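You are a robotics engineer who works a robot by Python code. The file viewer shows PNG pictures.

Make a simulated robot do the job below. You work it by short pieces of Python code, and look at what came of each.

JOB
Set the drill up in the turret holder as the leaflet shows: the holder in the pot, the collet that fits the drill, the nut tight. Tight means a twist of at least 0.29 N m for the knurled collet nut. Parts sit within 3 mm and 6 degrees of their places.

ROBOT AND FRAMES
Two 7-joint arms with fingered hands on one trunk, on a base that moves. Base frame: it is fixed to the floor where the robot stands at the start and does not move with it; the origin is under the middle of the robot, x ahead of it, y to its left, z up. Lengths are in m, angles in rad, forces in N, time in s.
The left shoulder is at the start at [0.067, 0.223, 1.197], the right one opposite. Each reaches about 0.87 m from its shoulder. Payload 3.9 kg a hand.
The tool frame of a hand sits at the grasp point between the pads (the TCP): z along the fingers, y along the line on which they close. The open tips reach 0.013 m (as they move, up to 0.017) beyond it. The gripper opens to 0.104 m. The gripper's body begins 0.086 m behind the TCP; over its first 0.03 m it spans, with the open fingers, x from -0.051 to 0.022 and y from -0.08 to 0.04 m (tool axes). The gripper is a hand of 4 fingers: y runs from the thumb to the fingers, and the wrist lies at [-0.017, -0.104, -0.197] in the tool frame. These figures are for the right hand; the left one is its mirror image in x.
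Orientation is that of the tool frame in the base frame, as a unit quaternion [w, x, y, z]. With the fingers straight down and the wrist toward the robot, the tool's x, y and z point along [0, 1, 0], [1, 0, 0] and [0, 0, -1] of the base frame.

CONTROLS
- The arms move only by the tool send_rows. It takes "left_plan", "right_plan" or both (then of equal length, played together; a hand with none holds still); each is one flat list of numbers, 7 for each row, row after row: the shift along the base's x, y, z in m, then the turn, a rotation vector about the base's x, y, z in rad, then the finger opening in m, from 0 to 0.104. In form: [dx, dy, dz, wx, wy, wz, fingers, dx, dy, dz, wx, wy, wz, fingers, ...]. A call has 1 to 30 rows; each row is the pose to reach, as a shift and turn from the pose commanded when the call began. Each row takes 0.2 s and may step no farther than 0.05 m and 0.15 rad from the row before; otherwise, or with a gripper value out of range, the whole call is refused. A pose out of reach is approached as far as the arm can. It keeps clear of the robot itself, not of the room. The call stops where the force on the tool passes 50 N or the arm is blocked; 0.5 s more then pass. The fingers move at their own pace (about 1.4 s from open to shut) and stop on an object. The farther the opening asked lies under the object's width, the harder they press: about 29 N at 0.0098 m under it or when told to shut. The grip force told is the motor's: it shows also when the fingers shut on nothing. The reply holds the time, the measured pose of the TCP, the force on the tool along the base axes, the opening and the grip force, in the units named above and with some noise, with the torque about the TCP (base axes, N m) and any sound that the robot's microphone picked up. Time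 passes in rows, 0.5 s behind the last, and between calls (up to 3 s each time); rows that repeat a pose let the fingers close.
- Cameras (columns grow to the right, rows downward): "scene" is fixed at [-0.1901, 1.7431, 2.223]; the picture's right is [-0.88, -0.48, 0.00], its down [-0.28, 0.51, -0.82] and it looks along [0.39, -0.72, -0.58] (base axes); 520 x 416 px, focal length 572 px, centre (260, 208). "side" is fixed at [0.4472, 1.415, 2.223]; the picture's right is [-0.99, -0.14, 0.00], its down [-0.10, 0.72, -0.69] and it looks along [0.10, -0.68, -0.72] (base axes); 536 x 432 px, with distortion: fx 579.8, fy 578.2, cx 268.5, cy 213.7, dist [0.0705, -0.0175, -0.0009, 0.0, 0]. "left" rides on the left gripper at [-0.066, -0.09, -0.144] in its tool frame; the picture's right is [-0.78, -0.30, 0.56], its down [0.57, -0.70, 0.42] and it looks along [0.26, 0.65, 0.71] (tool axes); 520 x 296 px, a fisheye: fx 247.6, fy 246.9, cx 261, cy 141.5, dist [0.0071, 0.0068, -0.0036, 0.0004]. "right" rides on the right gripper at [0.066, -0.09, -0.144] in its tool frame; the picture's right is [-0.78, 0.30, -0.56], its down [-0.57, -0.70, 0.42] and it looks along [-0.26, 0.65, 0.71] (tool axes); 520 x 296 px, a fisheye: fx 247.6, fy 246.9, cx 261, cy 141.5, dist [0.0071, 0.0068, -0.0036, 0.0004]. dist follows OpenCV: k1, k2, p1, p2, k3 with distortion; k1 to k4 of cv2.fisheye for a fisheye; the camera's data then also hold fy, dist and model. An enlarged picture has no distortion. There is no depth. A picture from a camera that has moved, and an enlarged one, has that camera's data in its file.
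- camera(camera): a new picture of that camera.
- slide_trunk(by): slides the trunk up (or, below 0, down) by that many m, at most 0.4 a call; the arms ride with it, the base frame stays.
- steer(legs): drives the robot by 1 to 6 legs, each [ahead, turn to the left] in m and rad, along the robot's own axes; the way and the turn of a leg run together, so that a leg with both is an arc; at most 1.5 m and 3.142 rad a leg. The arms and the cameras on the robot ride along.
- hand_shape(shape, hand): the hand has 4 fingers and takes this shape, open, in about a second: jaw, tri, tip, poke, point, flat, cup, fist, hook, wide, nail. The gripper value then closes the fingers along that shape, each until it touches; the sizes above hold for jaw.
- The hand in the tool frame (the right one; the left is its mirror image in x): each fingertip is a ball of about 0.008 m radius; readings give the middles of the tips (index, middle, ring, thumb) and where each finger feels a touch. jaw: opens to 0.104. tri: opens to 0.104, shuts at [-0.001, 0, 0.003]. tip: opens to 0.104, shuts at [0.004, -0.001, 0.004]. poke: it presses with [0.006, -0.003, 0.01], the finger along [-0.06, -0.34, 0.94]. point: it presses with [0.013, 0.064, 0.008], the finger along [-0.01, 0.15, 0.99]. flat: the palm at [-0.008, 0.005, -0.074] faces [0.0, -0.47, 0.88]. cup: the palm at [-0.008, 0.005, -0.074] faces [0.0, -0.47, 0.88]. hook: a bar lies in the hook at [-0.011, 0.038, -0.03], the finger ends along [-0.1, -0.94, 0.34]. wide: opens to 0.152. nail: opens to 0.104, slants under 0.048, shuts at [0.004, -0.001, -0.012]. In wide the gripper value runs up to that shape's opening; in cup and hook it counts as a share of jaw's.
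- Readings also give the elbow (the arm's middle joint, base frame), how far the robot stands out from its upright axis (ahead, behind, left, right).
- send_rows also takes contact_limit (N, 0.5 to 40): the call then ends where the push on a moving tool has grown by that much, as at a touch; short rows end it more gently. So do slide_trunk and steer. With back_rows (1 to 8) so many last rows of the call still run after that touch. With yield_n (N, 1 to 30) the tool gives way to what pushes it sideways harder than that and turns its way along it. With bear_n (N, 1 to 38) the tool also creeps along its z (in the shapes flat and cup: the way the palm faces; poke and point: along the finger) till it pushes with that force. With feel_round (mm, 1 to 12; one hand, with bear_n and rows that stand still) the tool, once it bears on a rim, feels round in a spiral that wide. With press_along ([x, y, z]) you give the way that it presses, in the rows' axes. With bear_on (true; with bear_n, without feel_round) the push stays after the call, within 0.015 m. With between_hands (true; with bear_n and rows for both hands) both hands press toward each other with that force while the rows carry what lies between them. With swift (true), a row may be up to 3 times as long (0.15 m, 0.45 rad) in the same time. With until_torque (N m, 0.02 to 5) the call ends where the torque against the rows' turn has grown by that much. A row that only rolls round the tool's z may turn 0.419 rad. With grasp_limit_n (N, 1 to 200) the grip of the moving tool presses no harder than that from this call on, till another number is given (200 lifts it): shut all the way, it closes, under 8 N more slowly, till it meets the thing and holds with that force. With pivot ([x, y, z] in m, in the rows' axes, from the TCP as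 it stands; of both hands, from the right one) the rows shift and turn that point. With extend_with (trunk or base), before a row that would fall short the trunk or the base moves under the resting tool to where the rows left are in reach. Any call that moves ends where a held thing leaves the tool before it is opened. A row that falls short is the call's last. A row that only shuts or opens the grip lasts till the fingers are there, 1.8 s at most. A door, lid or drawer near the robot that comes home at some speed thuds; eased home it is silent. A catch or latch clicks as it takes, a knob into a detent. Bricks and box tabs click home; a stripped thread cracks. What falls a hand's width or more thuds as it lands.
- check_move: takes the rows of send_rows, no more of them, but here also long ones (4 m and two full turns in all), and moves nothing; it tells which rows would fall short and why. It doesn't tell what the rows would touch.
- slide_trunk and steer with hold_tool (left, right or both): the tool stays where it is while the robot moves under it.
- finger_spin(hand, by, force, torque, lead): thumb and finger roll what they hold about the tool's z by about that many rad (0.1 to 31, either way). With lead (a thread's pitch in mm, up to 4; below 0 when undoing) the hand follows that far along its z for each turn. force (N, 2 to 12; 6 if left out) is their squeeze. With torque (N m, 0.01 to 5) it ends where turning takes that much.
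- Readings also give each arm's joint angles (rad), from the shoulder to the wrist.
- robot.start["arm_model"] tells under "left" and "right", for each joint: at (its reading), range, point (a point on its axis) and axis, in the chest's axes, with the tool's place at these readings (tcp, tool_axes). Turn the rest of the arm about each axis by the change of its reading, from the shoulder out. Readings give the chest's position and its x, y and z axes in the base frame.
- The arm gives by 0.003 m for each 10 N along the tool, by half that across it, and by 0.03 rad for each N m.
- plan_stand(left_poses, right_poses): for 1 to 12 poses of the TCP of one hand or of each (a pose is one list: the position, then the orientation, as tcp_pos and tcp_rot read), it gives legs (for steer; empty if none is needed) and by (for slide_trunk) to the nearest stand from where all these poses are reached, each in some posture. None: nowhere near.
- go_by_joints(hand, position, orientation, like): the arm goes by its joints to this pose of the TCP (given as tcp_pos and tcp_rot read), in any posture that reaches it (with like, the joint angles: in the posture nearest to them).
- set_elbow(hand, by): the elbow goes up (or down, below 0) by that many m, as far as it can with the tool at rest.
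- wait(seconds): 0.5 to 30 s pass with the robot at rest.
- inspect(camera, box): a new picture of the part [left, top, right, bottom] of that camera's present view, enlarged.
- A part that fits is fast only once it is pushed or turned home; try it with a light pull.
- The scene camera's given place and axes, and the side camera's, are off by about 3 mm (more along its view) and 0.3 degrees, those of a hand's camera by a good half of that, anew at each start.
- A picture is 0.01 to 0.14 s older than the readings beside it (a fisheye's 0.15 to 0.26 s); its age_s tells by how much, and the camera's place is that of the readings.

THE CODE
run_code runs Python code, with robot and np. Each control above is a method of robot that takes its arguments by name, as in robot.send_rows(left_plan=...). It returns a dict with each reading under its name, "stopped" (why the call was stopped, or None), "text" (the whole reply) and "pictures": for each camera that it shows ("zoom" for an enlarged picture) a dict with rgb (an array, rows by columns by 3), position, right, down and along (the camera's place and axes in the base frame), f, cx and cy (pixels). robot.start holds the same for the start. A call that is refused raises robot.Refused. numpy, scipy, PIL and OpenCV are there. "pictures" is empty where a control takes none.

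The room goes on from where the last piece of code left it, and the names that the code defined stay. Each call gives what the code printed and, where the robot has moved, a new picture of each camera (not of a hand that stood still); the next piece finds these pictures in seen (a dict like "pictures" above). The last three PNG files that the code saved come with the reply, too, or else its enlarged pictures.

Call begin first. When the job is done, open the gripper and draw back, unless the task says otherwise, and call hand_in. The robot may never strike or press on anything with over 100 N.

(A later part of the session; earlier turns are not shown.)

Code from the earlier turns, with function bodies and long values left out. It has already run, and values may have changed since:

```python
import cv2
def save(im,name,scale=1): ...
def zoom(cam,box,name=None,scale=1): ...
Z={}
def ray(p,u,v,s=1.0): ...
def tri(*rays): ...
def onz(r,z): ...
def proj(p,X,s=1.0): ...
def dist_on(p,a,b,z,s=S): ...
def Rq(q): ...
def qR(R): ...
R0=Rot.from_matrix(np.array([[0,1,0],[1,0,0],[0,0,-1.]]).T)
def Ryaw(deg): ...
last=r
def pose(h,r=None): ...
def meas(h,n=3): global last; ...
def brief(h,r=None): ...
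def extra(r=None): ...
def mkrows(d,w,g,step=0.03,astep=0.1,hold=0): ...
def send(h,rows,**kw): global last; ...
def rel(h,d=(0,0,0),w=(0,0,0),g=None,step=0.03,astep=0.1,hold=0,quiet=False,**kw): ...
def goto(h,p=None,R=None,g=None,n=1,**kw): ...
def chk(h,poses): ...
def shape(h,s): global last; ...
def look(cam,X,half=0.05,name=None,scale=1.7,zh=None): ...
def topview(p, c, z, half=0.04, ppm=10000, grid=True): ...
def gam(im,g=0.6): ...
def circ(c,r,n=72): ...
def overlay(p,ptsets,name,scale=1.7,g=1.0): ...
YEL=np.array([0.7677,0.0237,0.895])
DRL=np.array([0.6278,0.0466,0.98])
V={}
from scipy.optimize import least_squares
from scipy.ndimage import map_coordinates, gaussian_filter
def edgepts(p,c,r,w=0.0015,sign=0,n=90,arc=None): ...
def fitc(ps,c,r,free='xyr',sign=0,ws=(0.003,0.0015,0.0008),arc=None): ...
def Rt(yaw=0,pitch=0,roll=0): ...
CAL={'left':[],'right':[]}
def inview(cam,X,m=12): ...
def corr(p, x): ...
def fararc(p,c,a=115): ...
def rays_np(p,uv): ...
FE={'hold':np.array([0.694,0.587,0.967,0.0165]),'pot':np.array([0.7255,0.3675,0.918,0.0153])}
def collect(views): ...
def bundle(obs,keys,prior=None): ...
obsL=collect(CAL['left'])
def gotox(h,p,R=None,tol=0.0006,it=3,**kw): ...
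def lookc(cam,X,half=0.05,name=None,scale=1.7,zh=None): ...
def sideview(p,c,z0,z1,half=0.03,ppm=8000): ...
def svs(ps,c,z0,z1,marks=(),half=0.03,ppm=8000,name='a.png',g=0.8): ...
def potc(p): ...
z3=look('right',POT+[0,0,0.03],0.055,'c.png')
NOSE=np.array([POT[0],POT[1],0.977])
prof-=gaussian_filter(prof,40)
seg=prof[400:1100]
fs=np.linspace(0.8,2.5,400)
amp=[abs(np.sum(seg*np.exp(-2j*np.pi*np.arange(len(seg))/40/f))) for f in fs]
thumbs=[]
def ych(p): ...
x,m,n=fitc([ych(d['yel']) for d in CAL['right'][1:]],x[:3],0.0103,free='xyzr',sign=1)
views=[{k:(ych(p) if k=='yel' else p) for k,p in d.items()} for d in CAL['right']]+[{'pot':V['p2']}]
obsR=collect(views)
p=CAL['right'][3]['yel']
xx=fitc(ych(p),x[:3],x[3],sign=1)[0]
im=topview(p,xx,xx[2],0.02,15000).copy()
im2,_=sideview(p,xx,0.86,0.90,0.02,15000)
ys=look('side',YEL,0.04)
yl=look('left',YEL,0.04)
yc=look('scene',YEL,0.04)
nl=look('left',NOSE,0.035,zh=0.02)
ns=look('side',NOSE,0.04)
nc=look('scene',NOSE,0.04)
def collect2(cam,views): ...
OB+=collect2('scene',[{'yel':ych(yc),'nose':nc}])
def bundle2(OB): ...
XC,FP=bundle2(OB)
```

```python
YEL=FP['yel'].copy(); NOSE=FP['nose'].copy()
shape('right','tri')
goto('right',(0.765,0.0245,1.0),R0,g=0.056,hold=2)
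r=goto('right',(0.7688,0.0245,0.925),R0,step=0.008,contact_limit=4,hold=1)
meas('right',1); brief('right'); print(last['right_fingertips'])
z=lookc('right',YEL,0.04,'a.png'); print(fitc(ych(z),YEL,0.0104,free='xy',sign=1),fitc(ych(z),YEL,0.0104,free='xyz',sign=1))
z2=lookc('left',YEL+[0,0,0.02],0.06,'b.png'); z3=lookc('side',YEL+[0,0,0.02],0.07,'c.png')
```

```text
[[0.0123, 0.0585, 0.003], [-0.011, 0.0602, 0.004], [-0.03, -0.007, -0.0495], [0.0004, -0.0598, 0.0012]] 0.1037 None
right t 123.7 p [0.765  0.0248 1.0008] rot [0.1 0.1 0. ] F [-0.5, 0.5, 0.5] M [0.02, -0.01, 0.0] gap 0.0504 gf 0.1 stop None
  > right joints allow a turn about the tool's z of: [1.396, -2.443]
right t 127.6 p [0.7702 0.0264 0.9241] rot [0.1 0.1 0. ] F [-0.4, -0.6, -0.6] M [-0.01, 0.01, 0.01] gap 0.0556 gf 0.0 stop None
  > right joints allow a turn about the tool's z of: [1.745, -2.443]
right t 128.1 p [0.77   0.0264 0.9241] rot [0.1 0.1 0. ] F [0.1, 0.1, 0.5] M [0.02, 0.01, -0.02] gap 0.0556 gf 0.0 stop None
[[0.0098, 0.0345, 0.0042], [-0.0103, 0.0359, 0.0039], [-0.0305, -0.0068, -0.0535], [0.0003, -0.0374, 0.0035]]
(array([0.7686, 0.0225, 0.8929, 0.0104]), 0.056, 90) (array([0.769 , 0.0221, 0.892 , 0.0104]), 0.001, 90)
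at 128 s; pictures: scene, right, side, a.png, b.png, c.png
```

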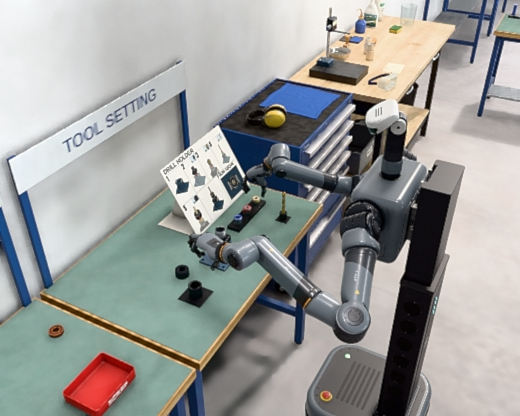

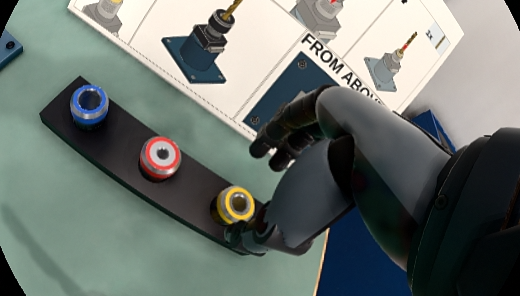

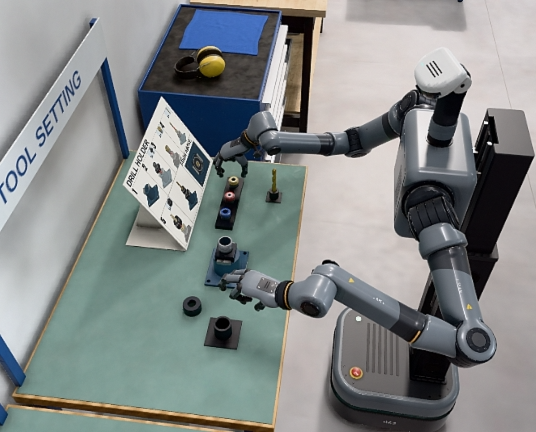

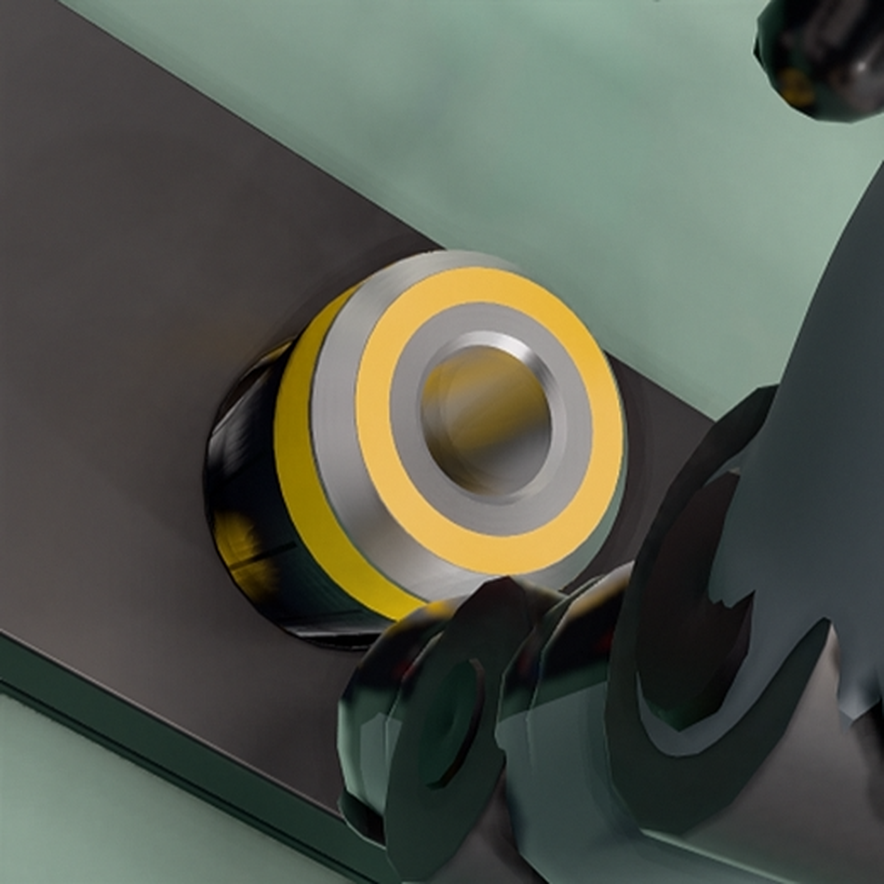

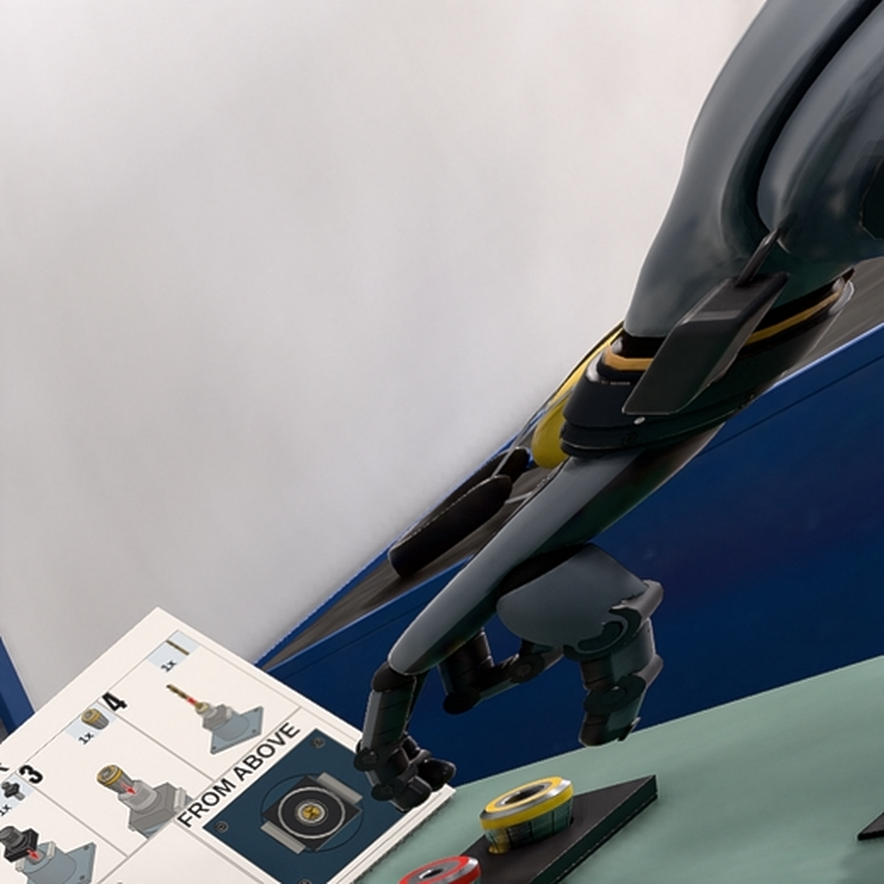

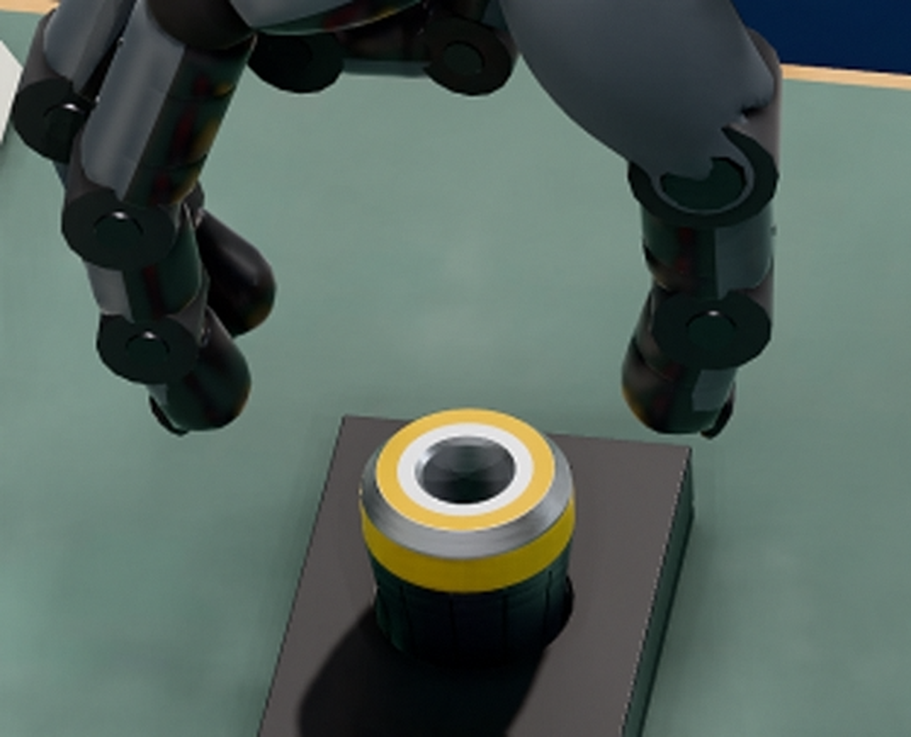

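```python
r=rel('right',(-0.0012,-0.0034,-0.012),step=0.004,contact_limit=4)
r=rel('right',(0,0,-0.0225),step=0.004,contact_limit=4,hold=1)
meas('right',1); brief('right')
z=lookc('right',YEL,0.04,'a.png'); print(fitc(ych(z),YEL,0.0104,free='xy',sign=1),fitc(ych(z),YEL,0.0104,free='xyz',sign=1))
z2=lookc('left',YEL,0.04,'b.png'); z3=lookc('side',YEL,0.05,'c.png')
```

```text
right t 129.3 p [0.7678 0.0237 0.9138] rot [0.1 0.1 0. ] F [0.2, 0.0, -0.7] M [0.0, 0.0, 0.0] gap 0.0556 gf 0.0 stop None
  > right joints allow a turn about the tool's z of: [1.745, -2.443]
right t 130.9 p [0.7675 0.0225 0.89  ] rot [0.1 0.1 0. ] F [-1.1, -0.2, 0.2] M [-0.02, -0.02, 0.0] gap 0.0556 gf 0.1 stop None
  > right joints allow a turn about the tool's z of: [2.269, -2.269]
right t 131.4 p [0.7675 0.0225 0.8901] rot [0.1 0.1 0. ] F [0.5, -0.1, 0.3] M [0.0, 0.02, -0.03] gap 0.0556 gf 0.0 stop None
(array([0.7691, 0.024 , 0.8929, 0.0104]), 0.021, 90) (array([0.7692, 0.0239, 0.8927, 0.0104]), 0.003, 90)
at 131 s; pictures: scene, right, side, a.png, b.png, c.png
```

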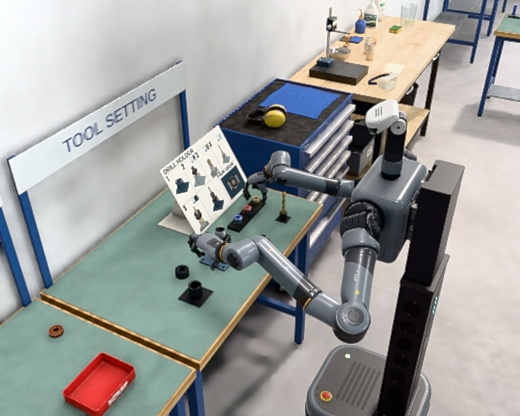

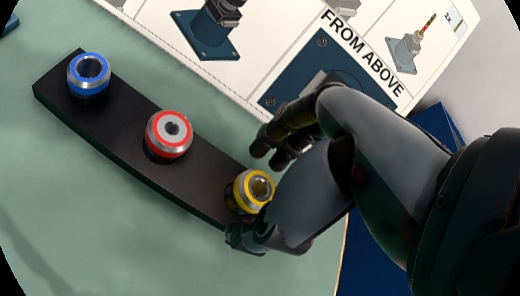

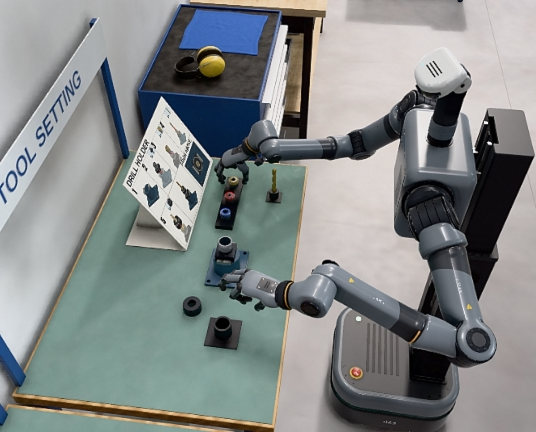

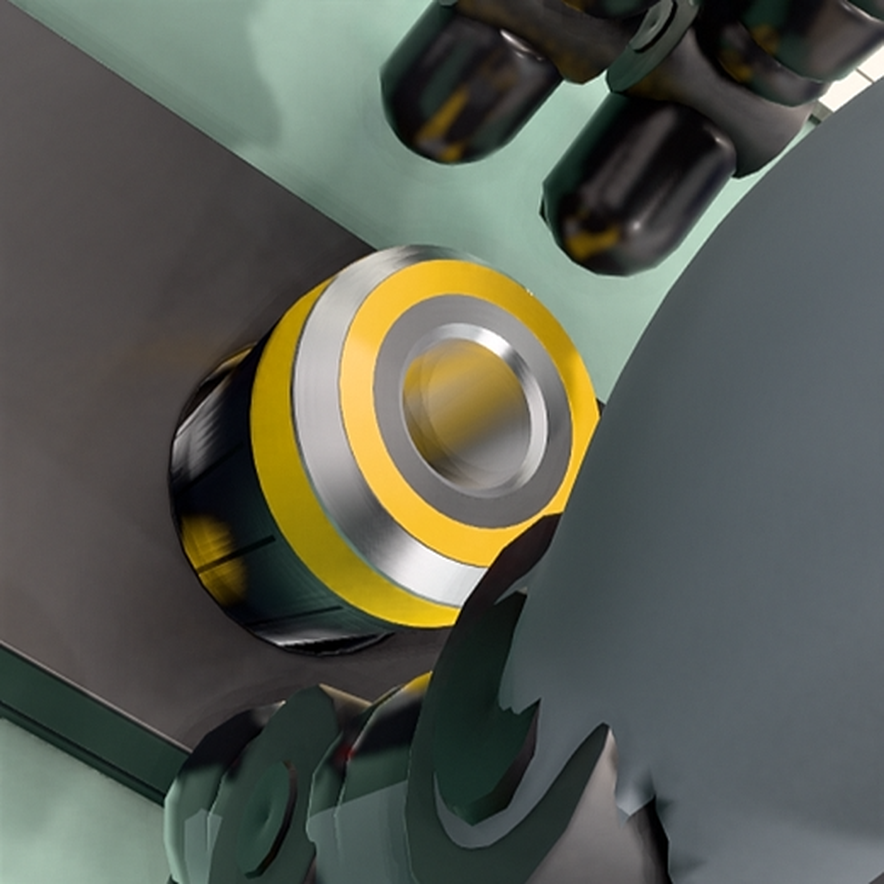

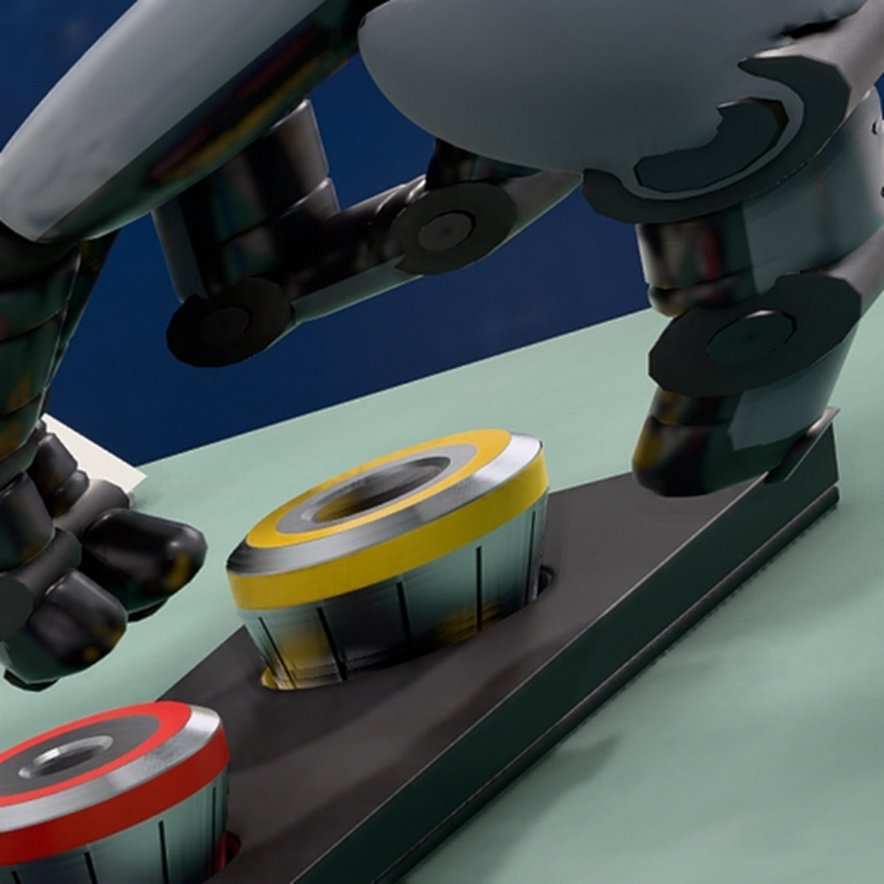

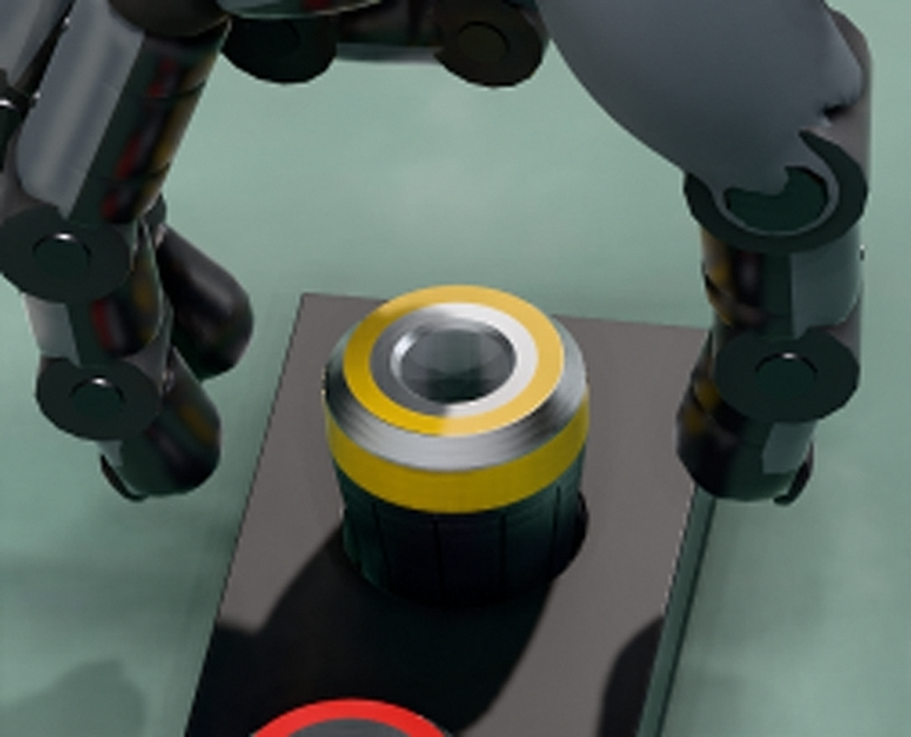

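```python
def toolframe(h,X):
    p,R=pose(h); return R.inv().apply(np.array(X)-p)
rel('right',(0.001,0.0012,-0.0003),g=0.042,hold=2)
meas('right',1); z=lookc('right',YEL,0.04); x=fitc(ych(z),YEL,0.0104,free='xyz',sign=1); print(x,toolframe('right',x[0][:3]))
rel('right',g=0.0,hold=4,grasp_limit_n=12); print(last['right_fingertips'],last.get('right_touch'))
meas('right',1); z=lookc('right',YEL,0.04,'a.png'); x=fitc(ych(z),YEL,0.0104,free='xyz',sign=1); print(x,toolframe('right',x[0][:3]))
z2=lookc('left',YEL,0.04,'b.png')
```

```text
right t 132.5 p [0.7678 0.0239 0.8893] rot [0.1 0.1 0. ] F [-0.1, 0.4, 0.9] M [0.01, -0.02, -0.01] gap 0.0417 gf 0.1 stop None
  > right joints allow a turn about the tool's z of: [2.269, -2.269]
(array([0.7682, 0.0231, 0.8929, 0.0104]), 0.015, 86) [-0.0008  0.0004 -0.0036]
right t 135.1 p [0.7677 0.0237 0.8893] rot [0.1 0.1 0. ] F [-0.8, -0.1, 0.1] M [0.01, 0.01, -0.02] gap 0.0238 gf 12.2 stop None
  > right joints allow a turn about the tool's z of: [2.269, -2.269]
[[0.0078, 0.019, 0.0036], [-0.0108, 0.0196, 0.0041], [-0.0305, -0.0059, -0.0632], [-0.0002, -0.0221, 0.0027]] [[0.0073, 0.0143, 0.0043], [-0.0102, 0.0143, 0.0038], None, [-0.0015, -0.0167, 0.0024]]
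(array([0.7693, 0.0221, 0.8921, 0.0104]), 0.021, 89) [-0.0017  0.0016 -0.0028]
at 136 s; pictures: scene, right, side, a.png, b.png
```

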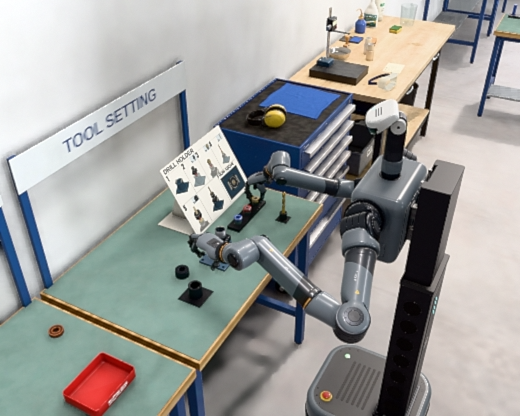

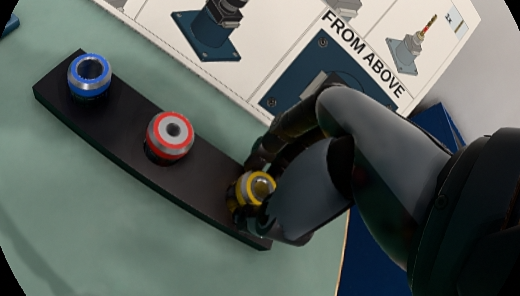

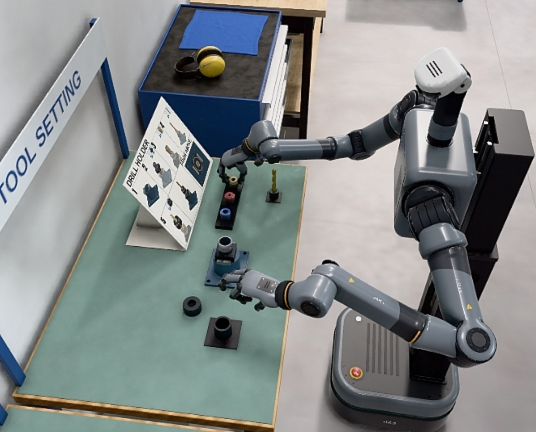

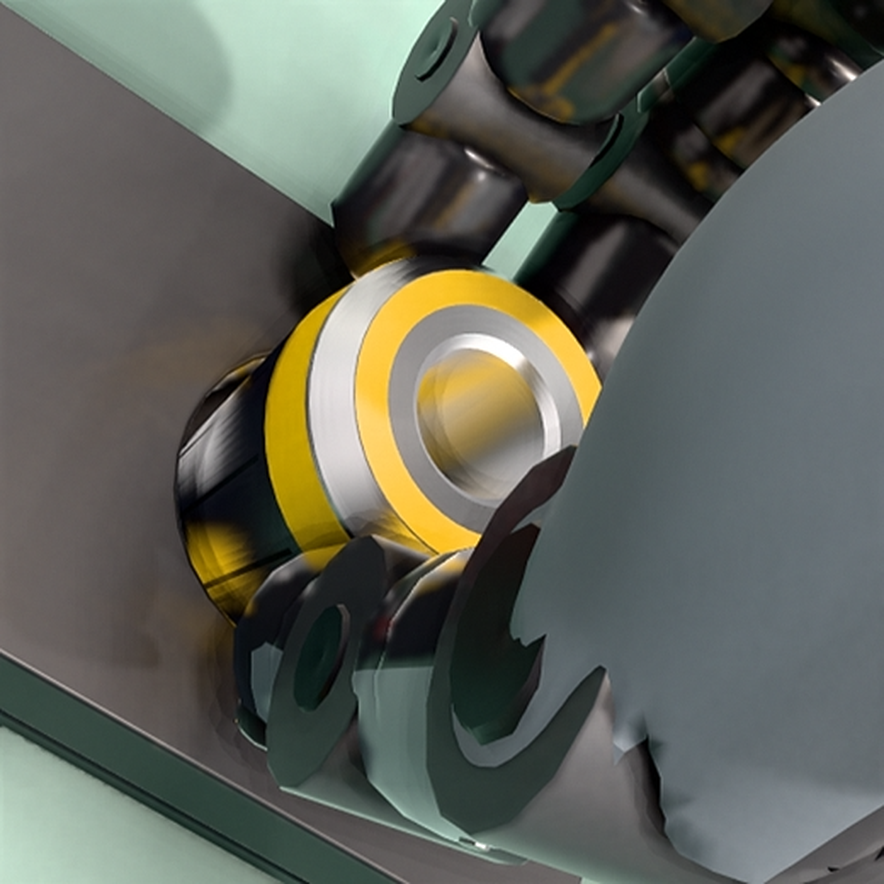

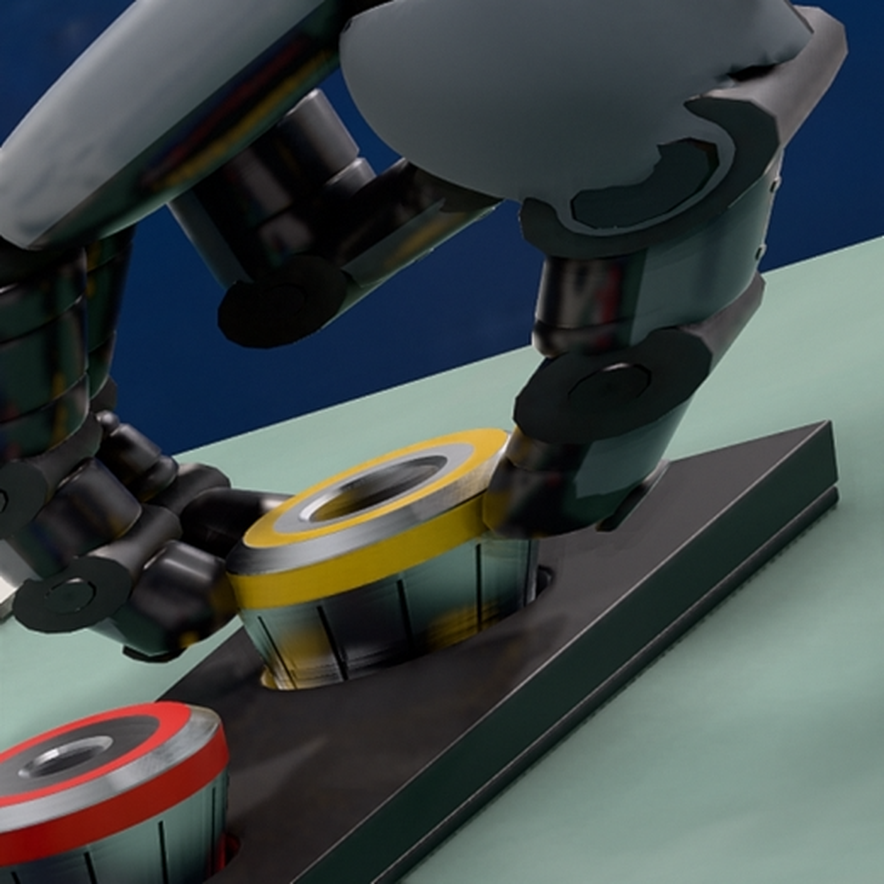

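```python
r=rel('right',(0,0,0.03),step=0.003,hold=2,contact_limit=8); print(last['right_mean force'],last['right_fingertips'],last.get('right_touch'))
p=pose('right')[0]
z=lookc('right',p,0.04,'a.png'); x=fitc(ych(z),p+[0,0,0.003],0.0104,free='xyz',sign=1); print(x,toolframe('right',x[0][:3]))
z2=lookc('left',p-[0,0,0.015],0.04); z3=lookc('side',p-[0,0,0.015],0.05)
svs([z2,z3],p,p[2]-0.06,p[2]+0.03,marks=(0.0165,),half=0.04,name='b.png')
```

```text
right t 138.2 p [0.768  0.0227 0.9205] rot [0.1 0.1 0. ] F [-0.8, -0.5, -1.7] M [-0.01, 0.0, -0.01] gap 0.0241 gf 11.6 stop None
  > right joints allow a turn about the tool's z of: [1.745, -2.443]
[0.01, 0.46, -1.59] [[0.0078, 0.019, 0.0036], [-0.0108, 0.0196, 0.0041], [-0.0298, -0.0058, -0.0641], [-0.0002, -0.0221, 0.0027]] [[0.0071, 0.0145, 0.0039], [-0.0102, 0.0145, 0.0038], None, [-0.0015, -0.0155, 0.0031]]
(array([0.7716, 0.0213, 0.9215, 0.0104]), 0.052, 82) [-0.0014  0.0036 -0.001 ]
view 0 right= [-0.8811 -0.4729]
view 1 right= [-0.9745 -0.2242]
at 138 s; pictures: scene, right, side, a.png, b.png
```

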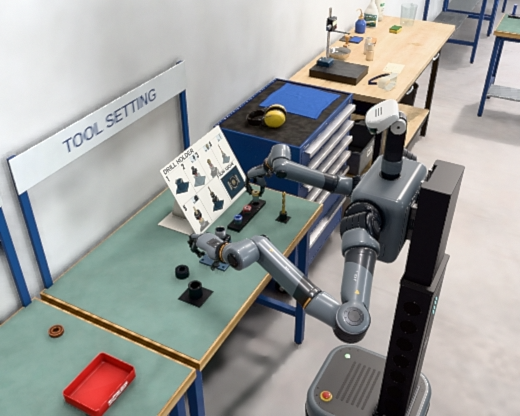

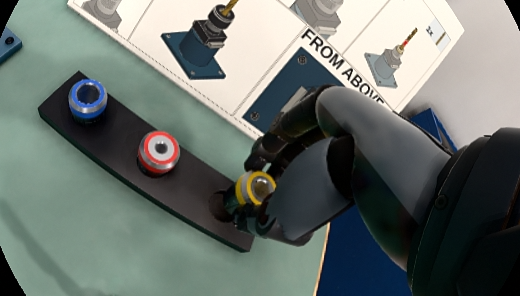

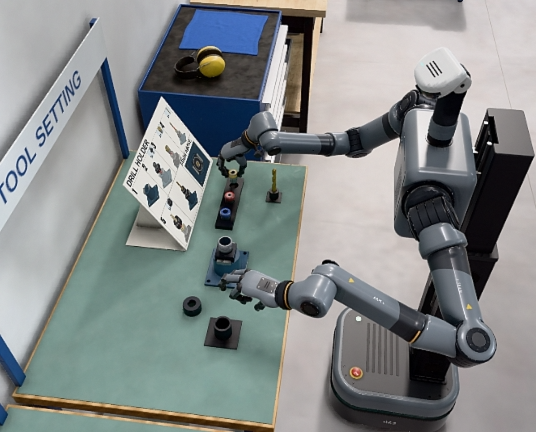

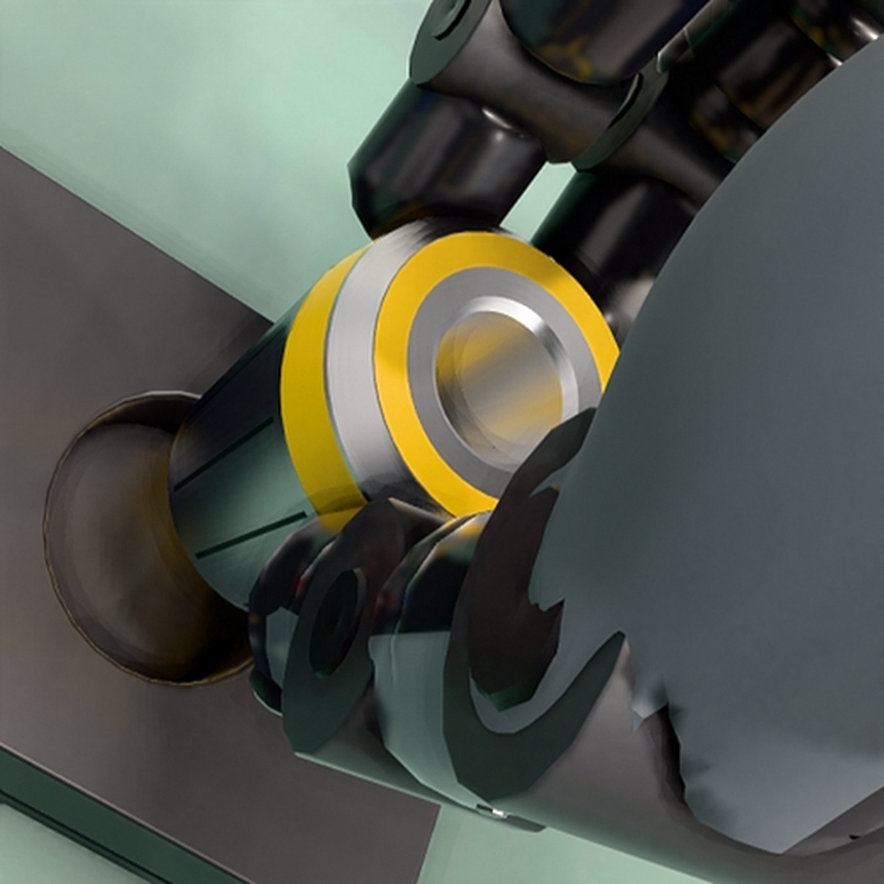

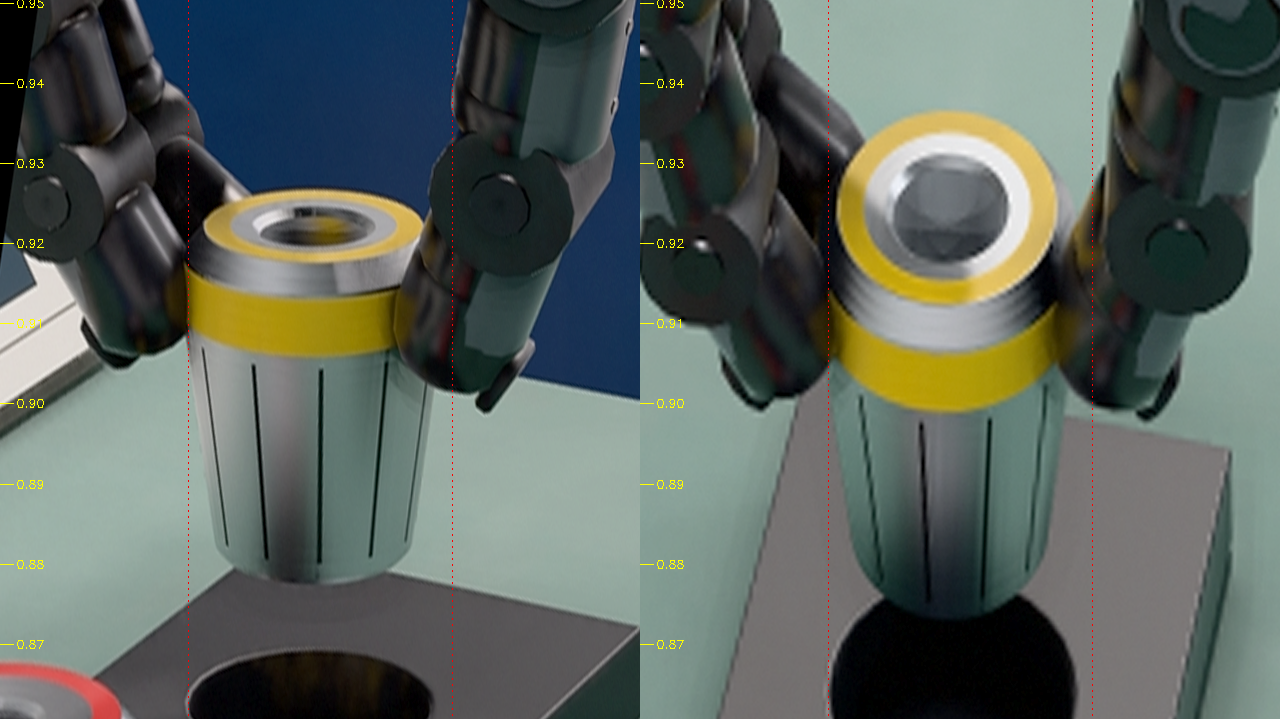

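```python
rel('right',(-0.01,0,0.12),step=0.012)
chk('right',[((0.724,0.368,1.04),Ryaw(20)),((0.724,0.368,0.985),Ryaw(20))])
r=goto('right',(0.7235,0.3675,1.04),Ryaw(20),step=0.016,hold=2)
r=goto('right',(0.7235,0.3675,1.022),Ryaw(20),step=0.005,hold=2,contact_limit=3)
meas('right',1); p=pose('right')[0]; brief('right')
z=lookc('right',p-[0,0,0.025],0.04,'a.png')
z2=lookc('left',NOSE+[0,0,0.015],0.04,zh=0.05); z3=lookc('side',NOSE+[0,0,0.015],0.05)
NC={}
for k,q in (('left',z2),('side',z3)):
    NC[k]=fitc(q,NOSE,0.0166,free='xy',sign=1)[0][:3]; print(k,NC[k])
svs([z2,z3],[NC['left'],NC['side']],0.95,1.04,marks=(0.0165,0.02),half=0.04,name='b.png')
```

```text
right t 140.8 p [0.7578 0.0234 1.0418] rot [0.1 0.1 0. ] F [0.3, 0.7, -2.1] M [0.0, 0.0, -0.01] gap 0.0247 gf 11.9 stop None
  > right joints allow a turn about the tool's z of: [0.698, -2.618]
every row is in reach
right fingertips at the last pose, as now bent (base frame): [[0.74, 0.382, 0.98], [0.747, 0.364, 0.981], [0.73, 0.338, 1.048], [0.704, 0.36, 0.981]]
right t 146.7 p [0.7252 0.3682 1.0381] rot [-0.4 -0.1 19.8] F [0.6, 0.5, -1.3] M [-0.03, 0.01, 0.02] gap 0.0244 gf 12.1 stop None
  > right joints allow a turn about the tool's z of: [1.047, -1.745]
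right t 148.5 p [0.7213 0.3673 1.0218] rot [ 0.1  0.2 19.7] F [-0.8, 0.0, -2.1] M [-0.02, 0.03, 0.0] gap 0.0244 gf 11.7 stop None
  > right joints allow a turn about the tool's z of: [1.222, -1.745]
right t 149.0 p [0.7212 0.3673 1.0219] rot [ 0.1  0.2 19.8] F [0.0, -0.4, -1.4] M [0.0, 0.01, -0.01] gap 0.0244 gf 12.8 stop None
left [0.7224 0.3689 0.9766]
side [0.7245 0.3672 0.9766]
view 0 right= [-0.6445 -0.7646]
view 1 right= [-0.9668 -0.2556]
at 149 s; pictures: scene, right, side, a.png, b.png
```

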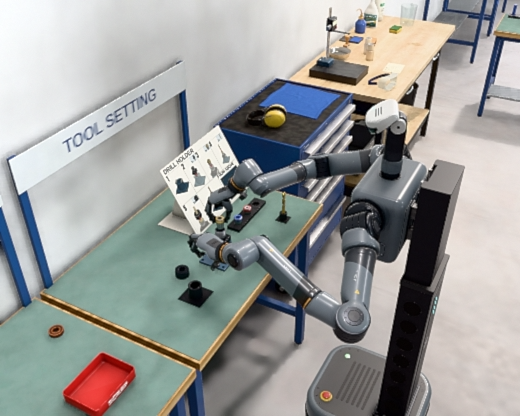

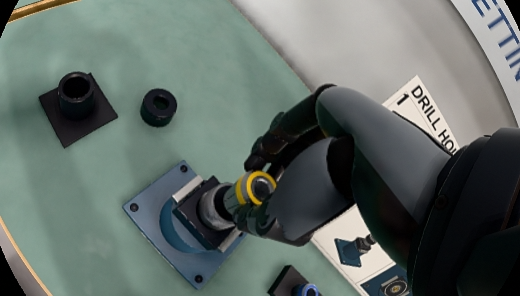

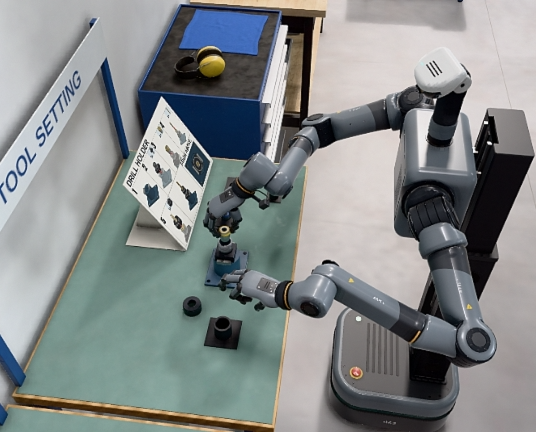

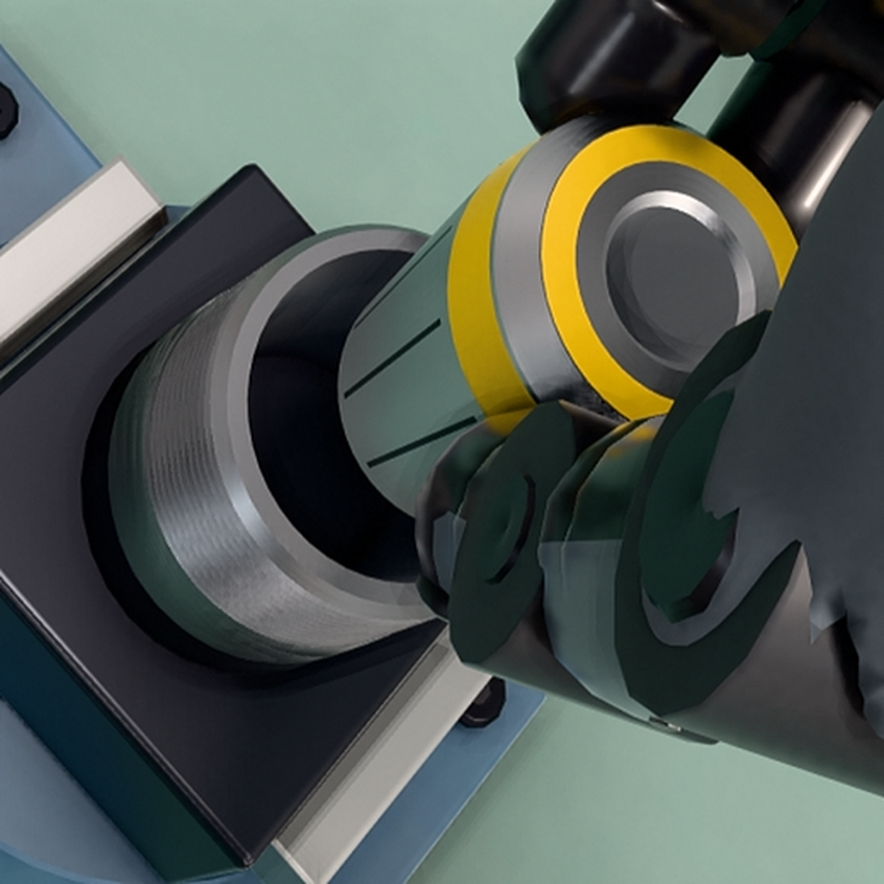

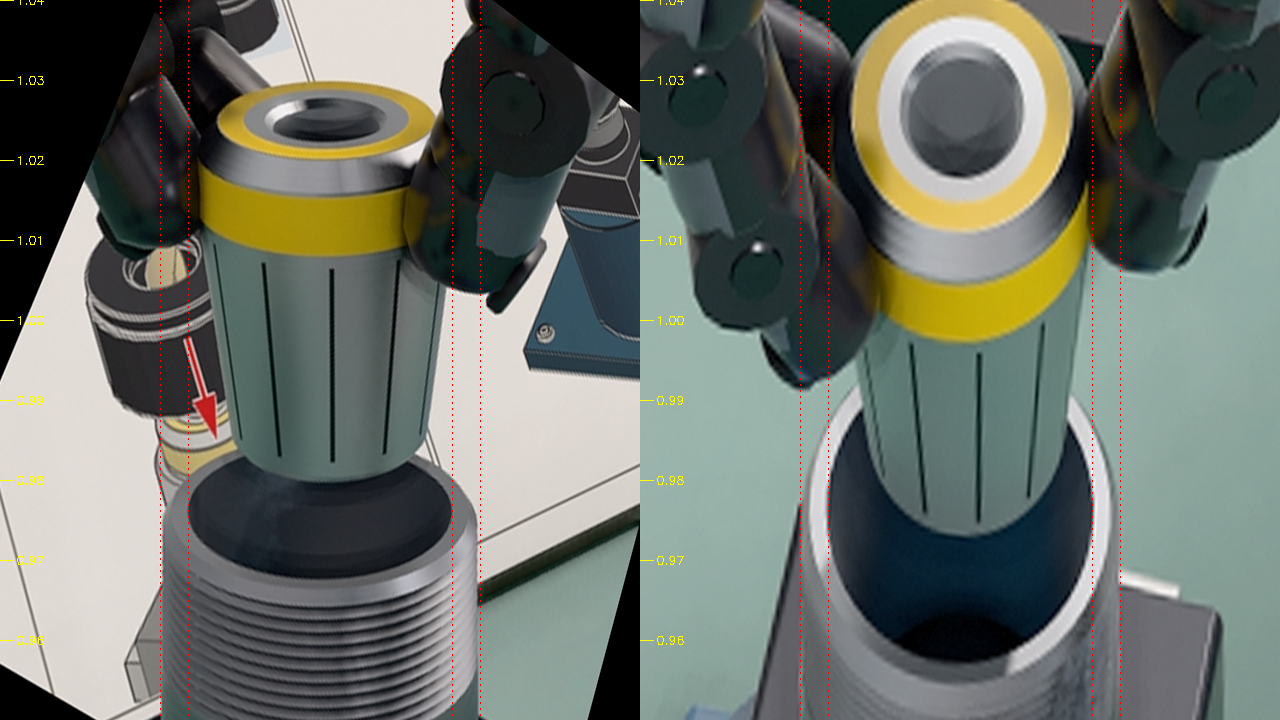

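```python
r=rel('right',(0.0002,0.0014,-0.024),step=0.003,contact_limit=4)
meas('right',1); brief('right')
z2=lookc('left',NOSE+[0,0,0.005],0.04,zh=0.05); z3=lookc('side',NOSE+[0,0,0.005],0.05)
svs([z2,z3],[NC['left'],NC['side']],0.95,1.02,marks=(0.0165,0.02),half=0.04,name='a.png')
if not r['stopped']:
    r=rel('right',(0,0,-0.017),step=0.001,contact_limit=4)
    meas('right',1); brief('right'); print(last['right_mean force'],last.get('right_touch'))
    z2=lookc('left',NOSE+[0,0,0.005],0.04,zh=0.05); z3=lookc('side',NOSE+[0,0,0.005],0.05)
    svs([z2,z3],[NC['left'],NC['side']],0.95,1.02,marks=(0.0165,0.02),half=0.04,name='b.png')
```

```text
right t 151.4 p [0.7231 0.3696 0.9978] rot [ 0.2  0.2 19.8] F [0.3, -0.3, -1.6] M [0.0, 0.02, 0.0] gap 0.0244 gf 11.9 stop None
  > right joints allow a turn about the tool's z of: [1.047, -1.745]
right t 151.9 p [0.7231 0.3696 0.998 ] rot [ 0.2  0.2 19.8] F [0.2, -0.5, -1.5] M [0.0, 0.0, 0.0] gap 0.0244 gf 12.2 stop None
view 0 right= [-0.6445 -0.7646]
view 1 right= [-0.9668 -0.2556]
right t 154.9 p [0.7235 0.3683 0.9904] rot [ 0.1  0.1 19.8] F [0.5, -0.8, -0.6] M [-0.03, -0.03, 0.01] gap 0.0244 gf 11.7 stop stopped in row 12 (right hand): the force on the tool changed by as much as was asked; the commanded pose now lies on the row's line, as far along as the tool got
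  > right joints allow a turn about the tool's z of: [1.047, -1.745]
  > stopped in row 12 (right hand): the force on the tool changed by as much as was asked; the commanded pose now lies on the row's line, as far along as the tool got
right t 155.4 p [0.7226 0.369  0.991 ] rot [ 0.1  0.1 19.8] F [1.6, 0.5, -0.9] M [0.02, -0.02, 0.0] gap 0.0244 gf 12.1 stop None
[0.02, -0.4, -0.55] [[0.0074, 0.0145, 0.0035], [-0.0102, 0.0148, 0.0054], None, [-0.0008, -0.0164, 0.0026]]
view 0 right= [-0.6443 -0.7647]
view 1 right= [-0.9668 -0.2556]
at 155 s; pictures: scene, right, side, a.png, b.png
```

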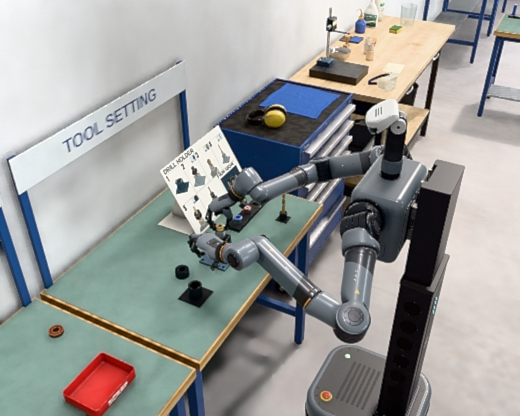

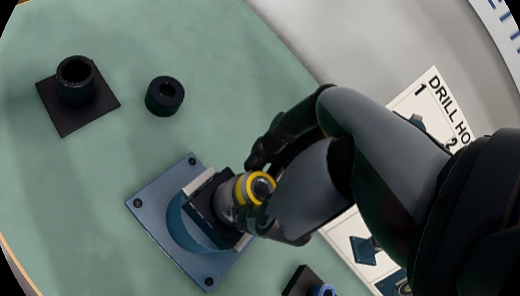

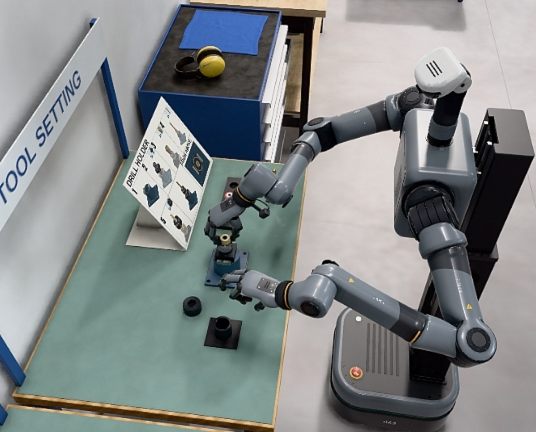

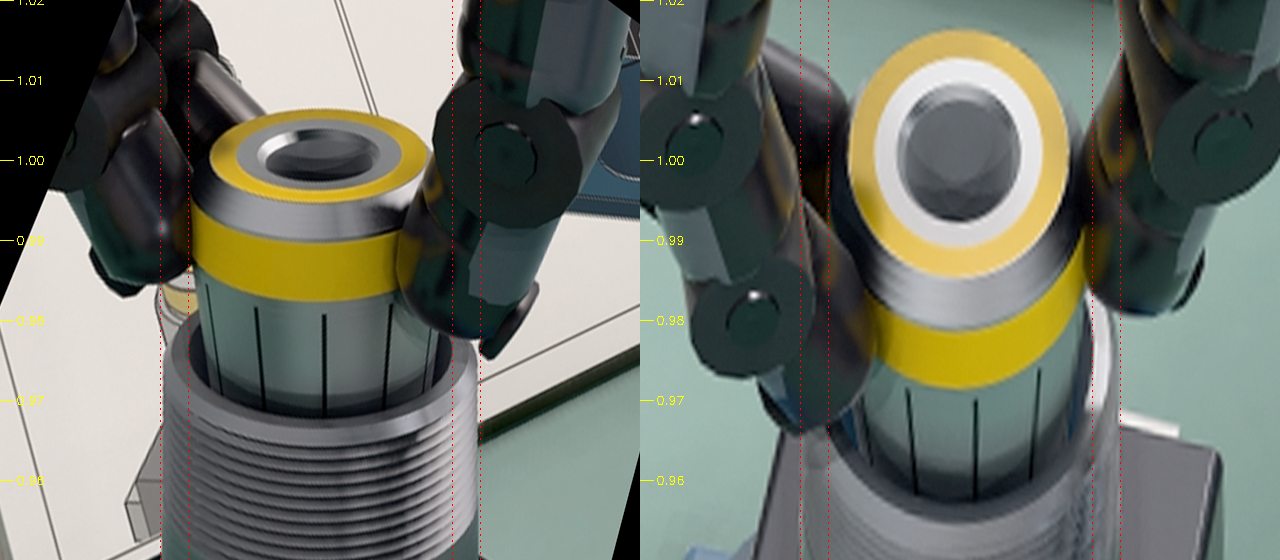

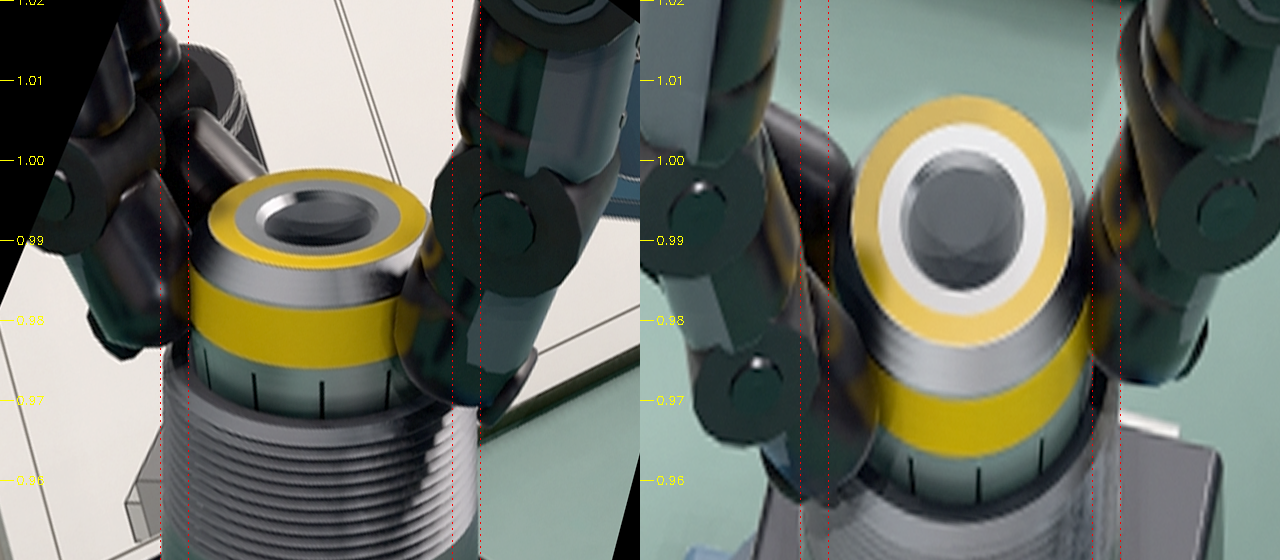

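```python
for i in range(4):
    r=rel('right',(0,0,-0.001),hold=3,quiet=True); brief('right'); print(last['right_mean force'],last.get('right_touch'))
    if last['right_mean force'][2]>3: break
z2=lookc('left',NOSE+[0,0,0.005],0.04,zh=0.05); z3=lookc('side',NOSE+[0,0,0.005],0.05)
svs([z2,z3],[NC['left'],NC['side']],0.95,1.02,marks=(0.0165,0.02),half=0.04,name='b.png')
lf=look('left',(0.90,0.27,0.93),0.07,'a.png')
```

```text
right t 156.2 p [0.7226 0.369  0.991 ] rot [ 0.1  0.1 19.8] F [0.6, 0.0, 1.4] M [-0.03, -0.07, 0.04] gap 0.0244 gf 12.1 stop None
[0.26, 0.54, 0.35] [[0.0073, 0.0138, 0.0039], [-0.0095, 0.0144, 0.0057], None, [-0.0012, -0.016, 0.0034]]
right t 157.3 p [0.7223 0.369  0.9907] rot [ 0.1 -0.1 20. ] F [1.8, 1.0, 2.9] M [0.01, -0.09, 0.01] gap 0.024 gf 12.2 stop None
[0.64, 0.27, 2.09] [[0.007, 0.013, 0.0037], [-0.0096, 0.0146, 0.007], None, [-0.002, -0.0157, 0.0039]]
right t 158.2 p [0.7227 0.3694 0.9892] rot [ 0.1 -0.1 20. ] F [0.9, 0.4, 2.9] M [0.0, -0.1, 0.03] gap 0.0245 gf 12.1 stop None
[0.77, 0.29, 3.88] [[0.0074, 0.0132, 0.0043], [-0.0105, 0.0142, 0.0072], None, [-0.0025, -0.0158, 0.0034]]
view 0 right= [-0.6436 -0.7654]
view 1 right= [-0.9668 -0.2556]
at 158 s; pictures: scene, side, b.png, a.png
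```

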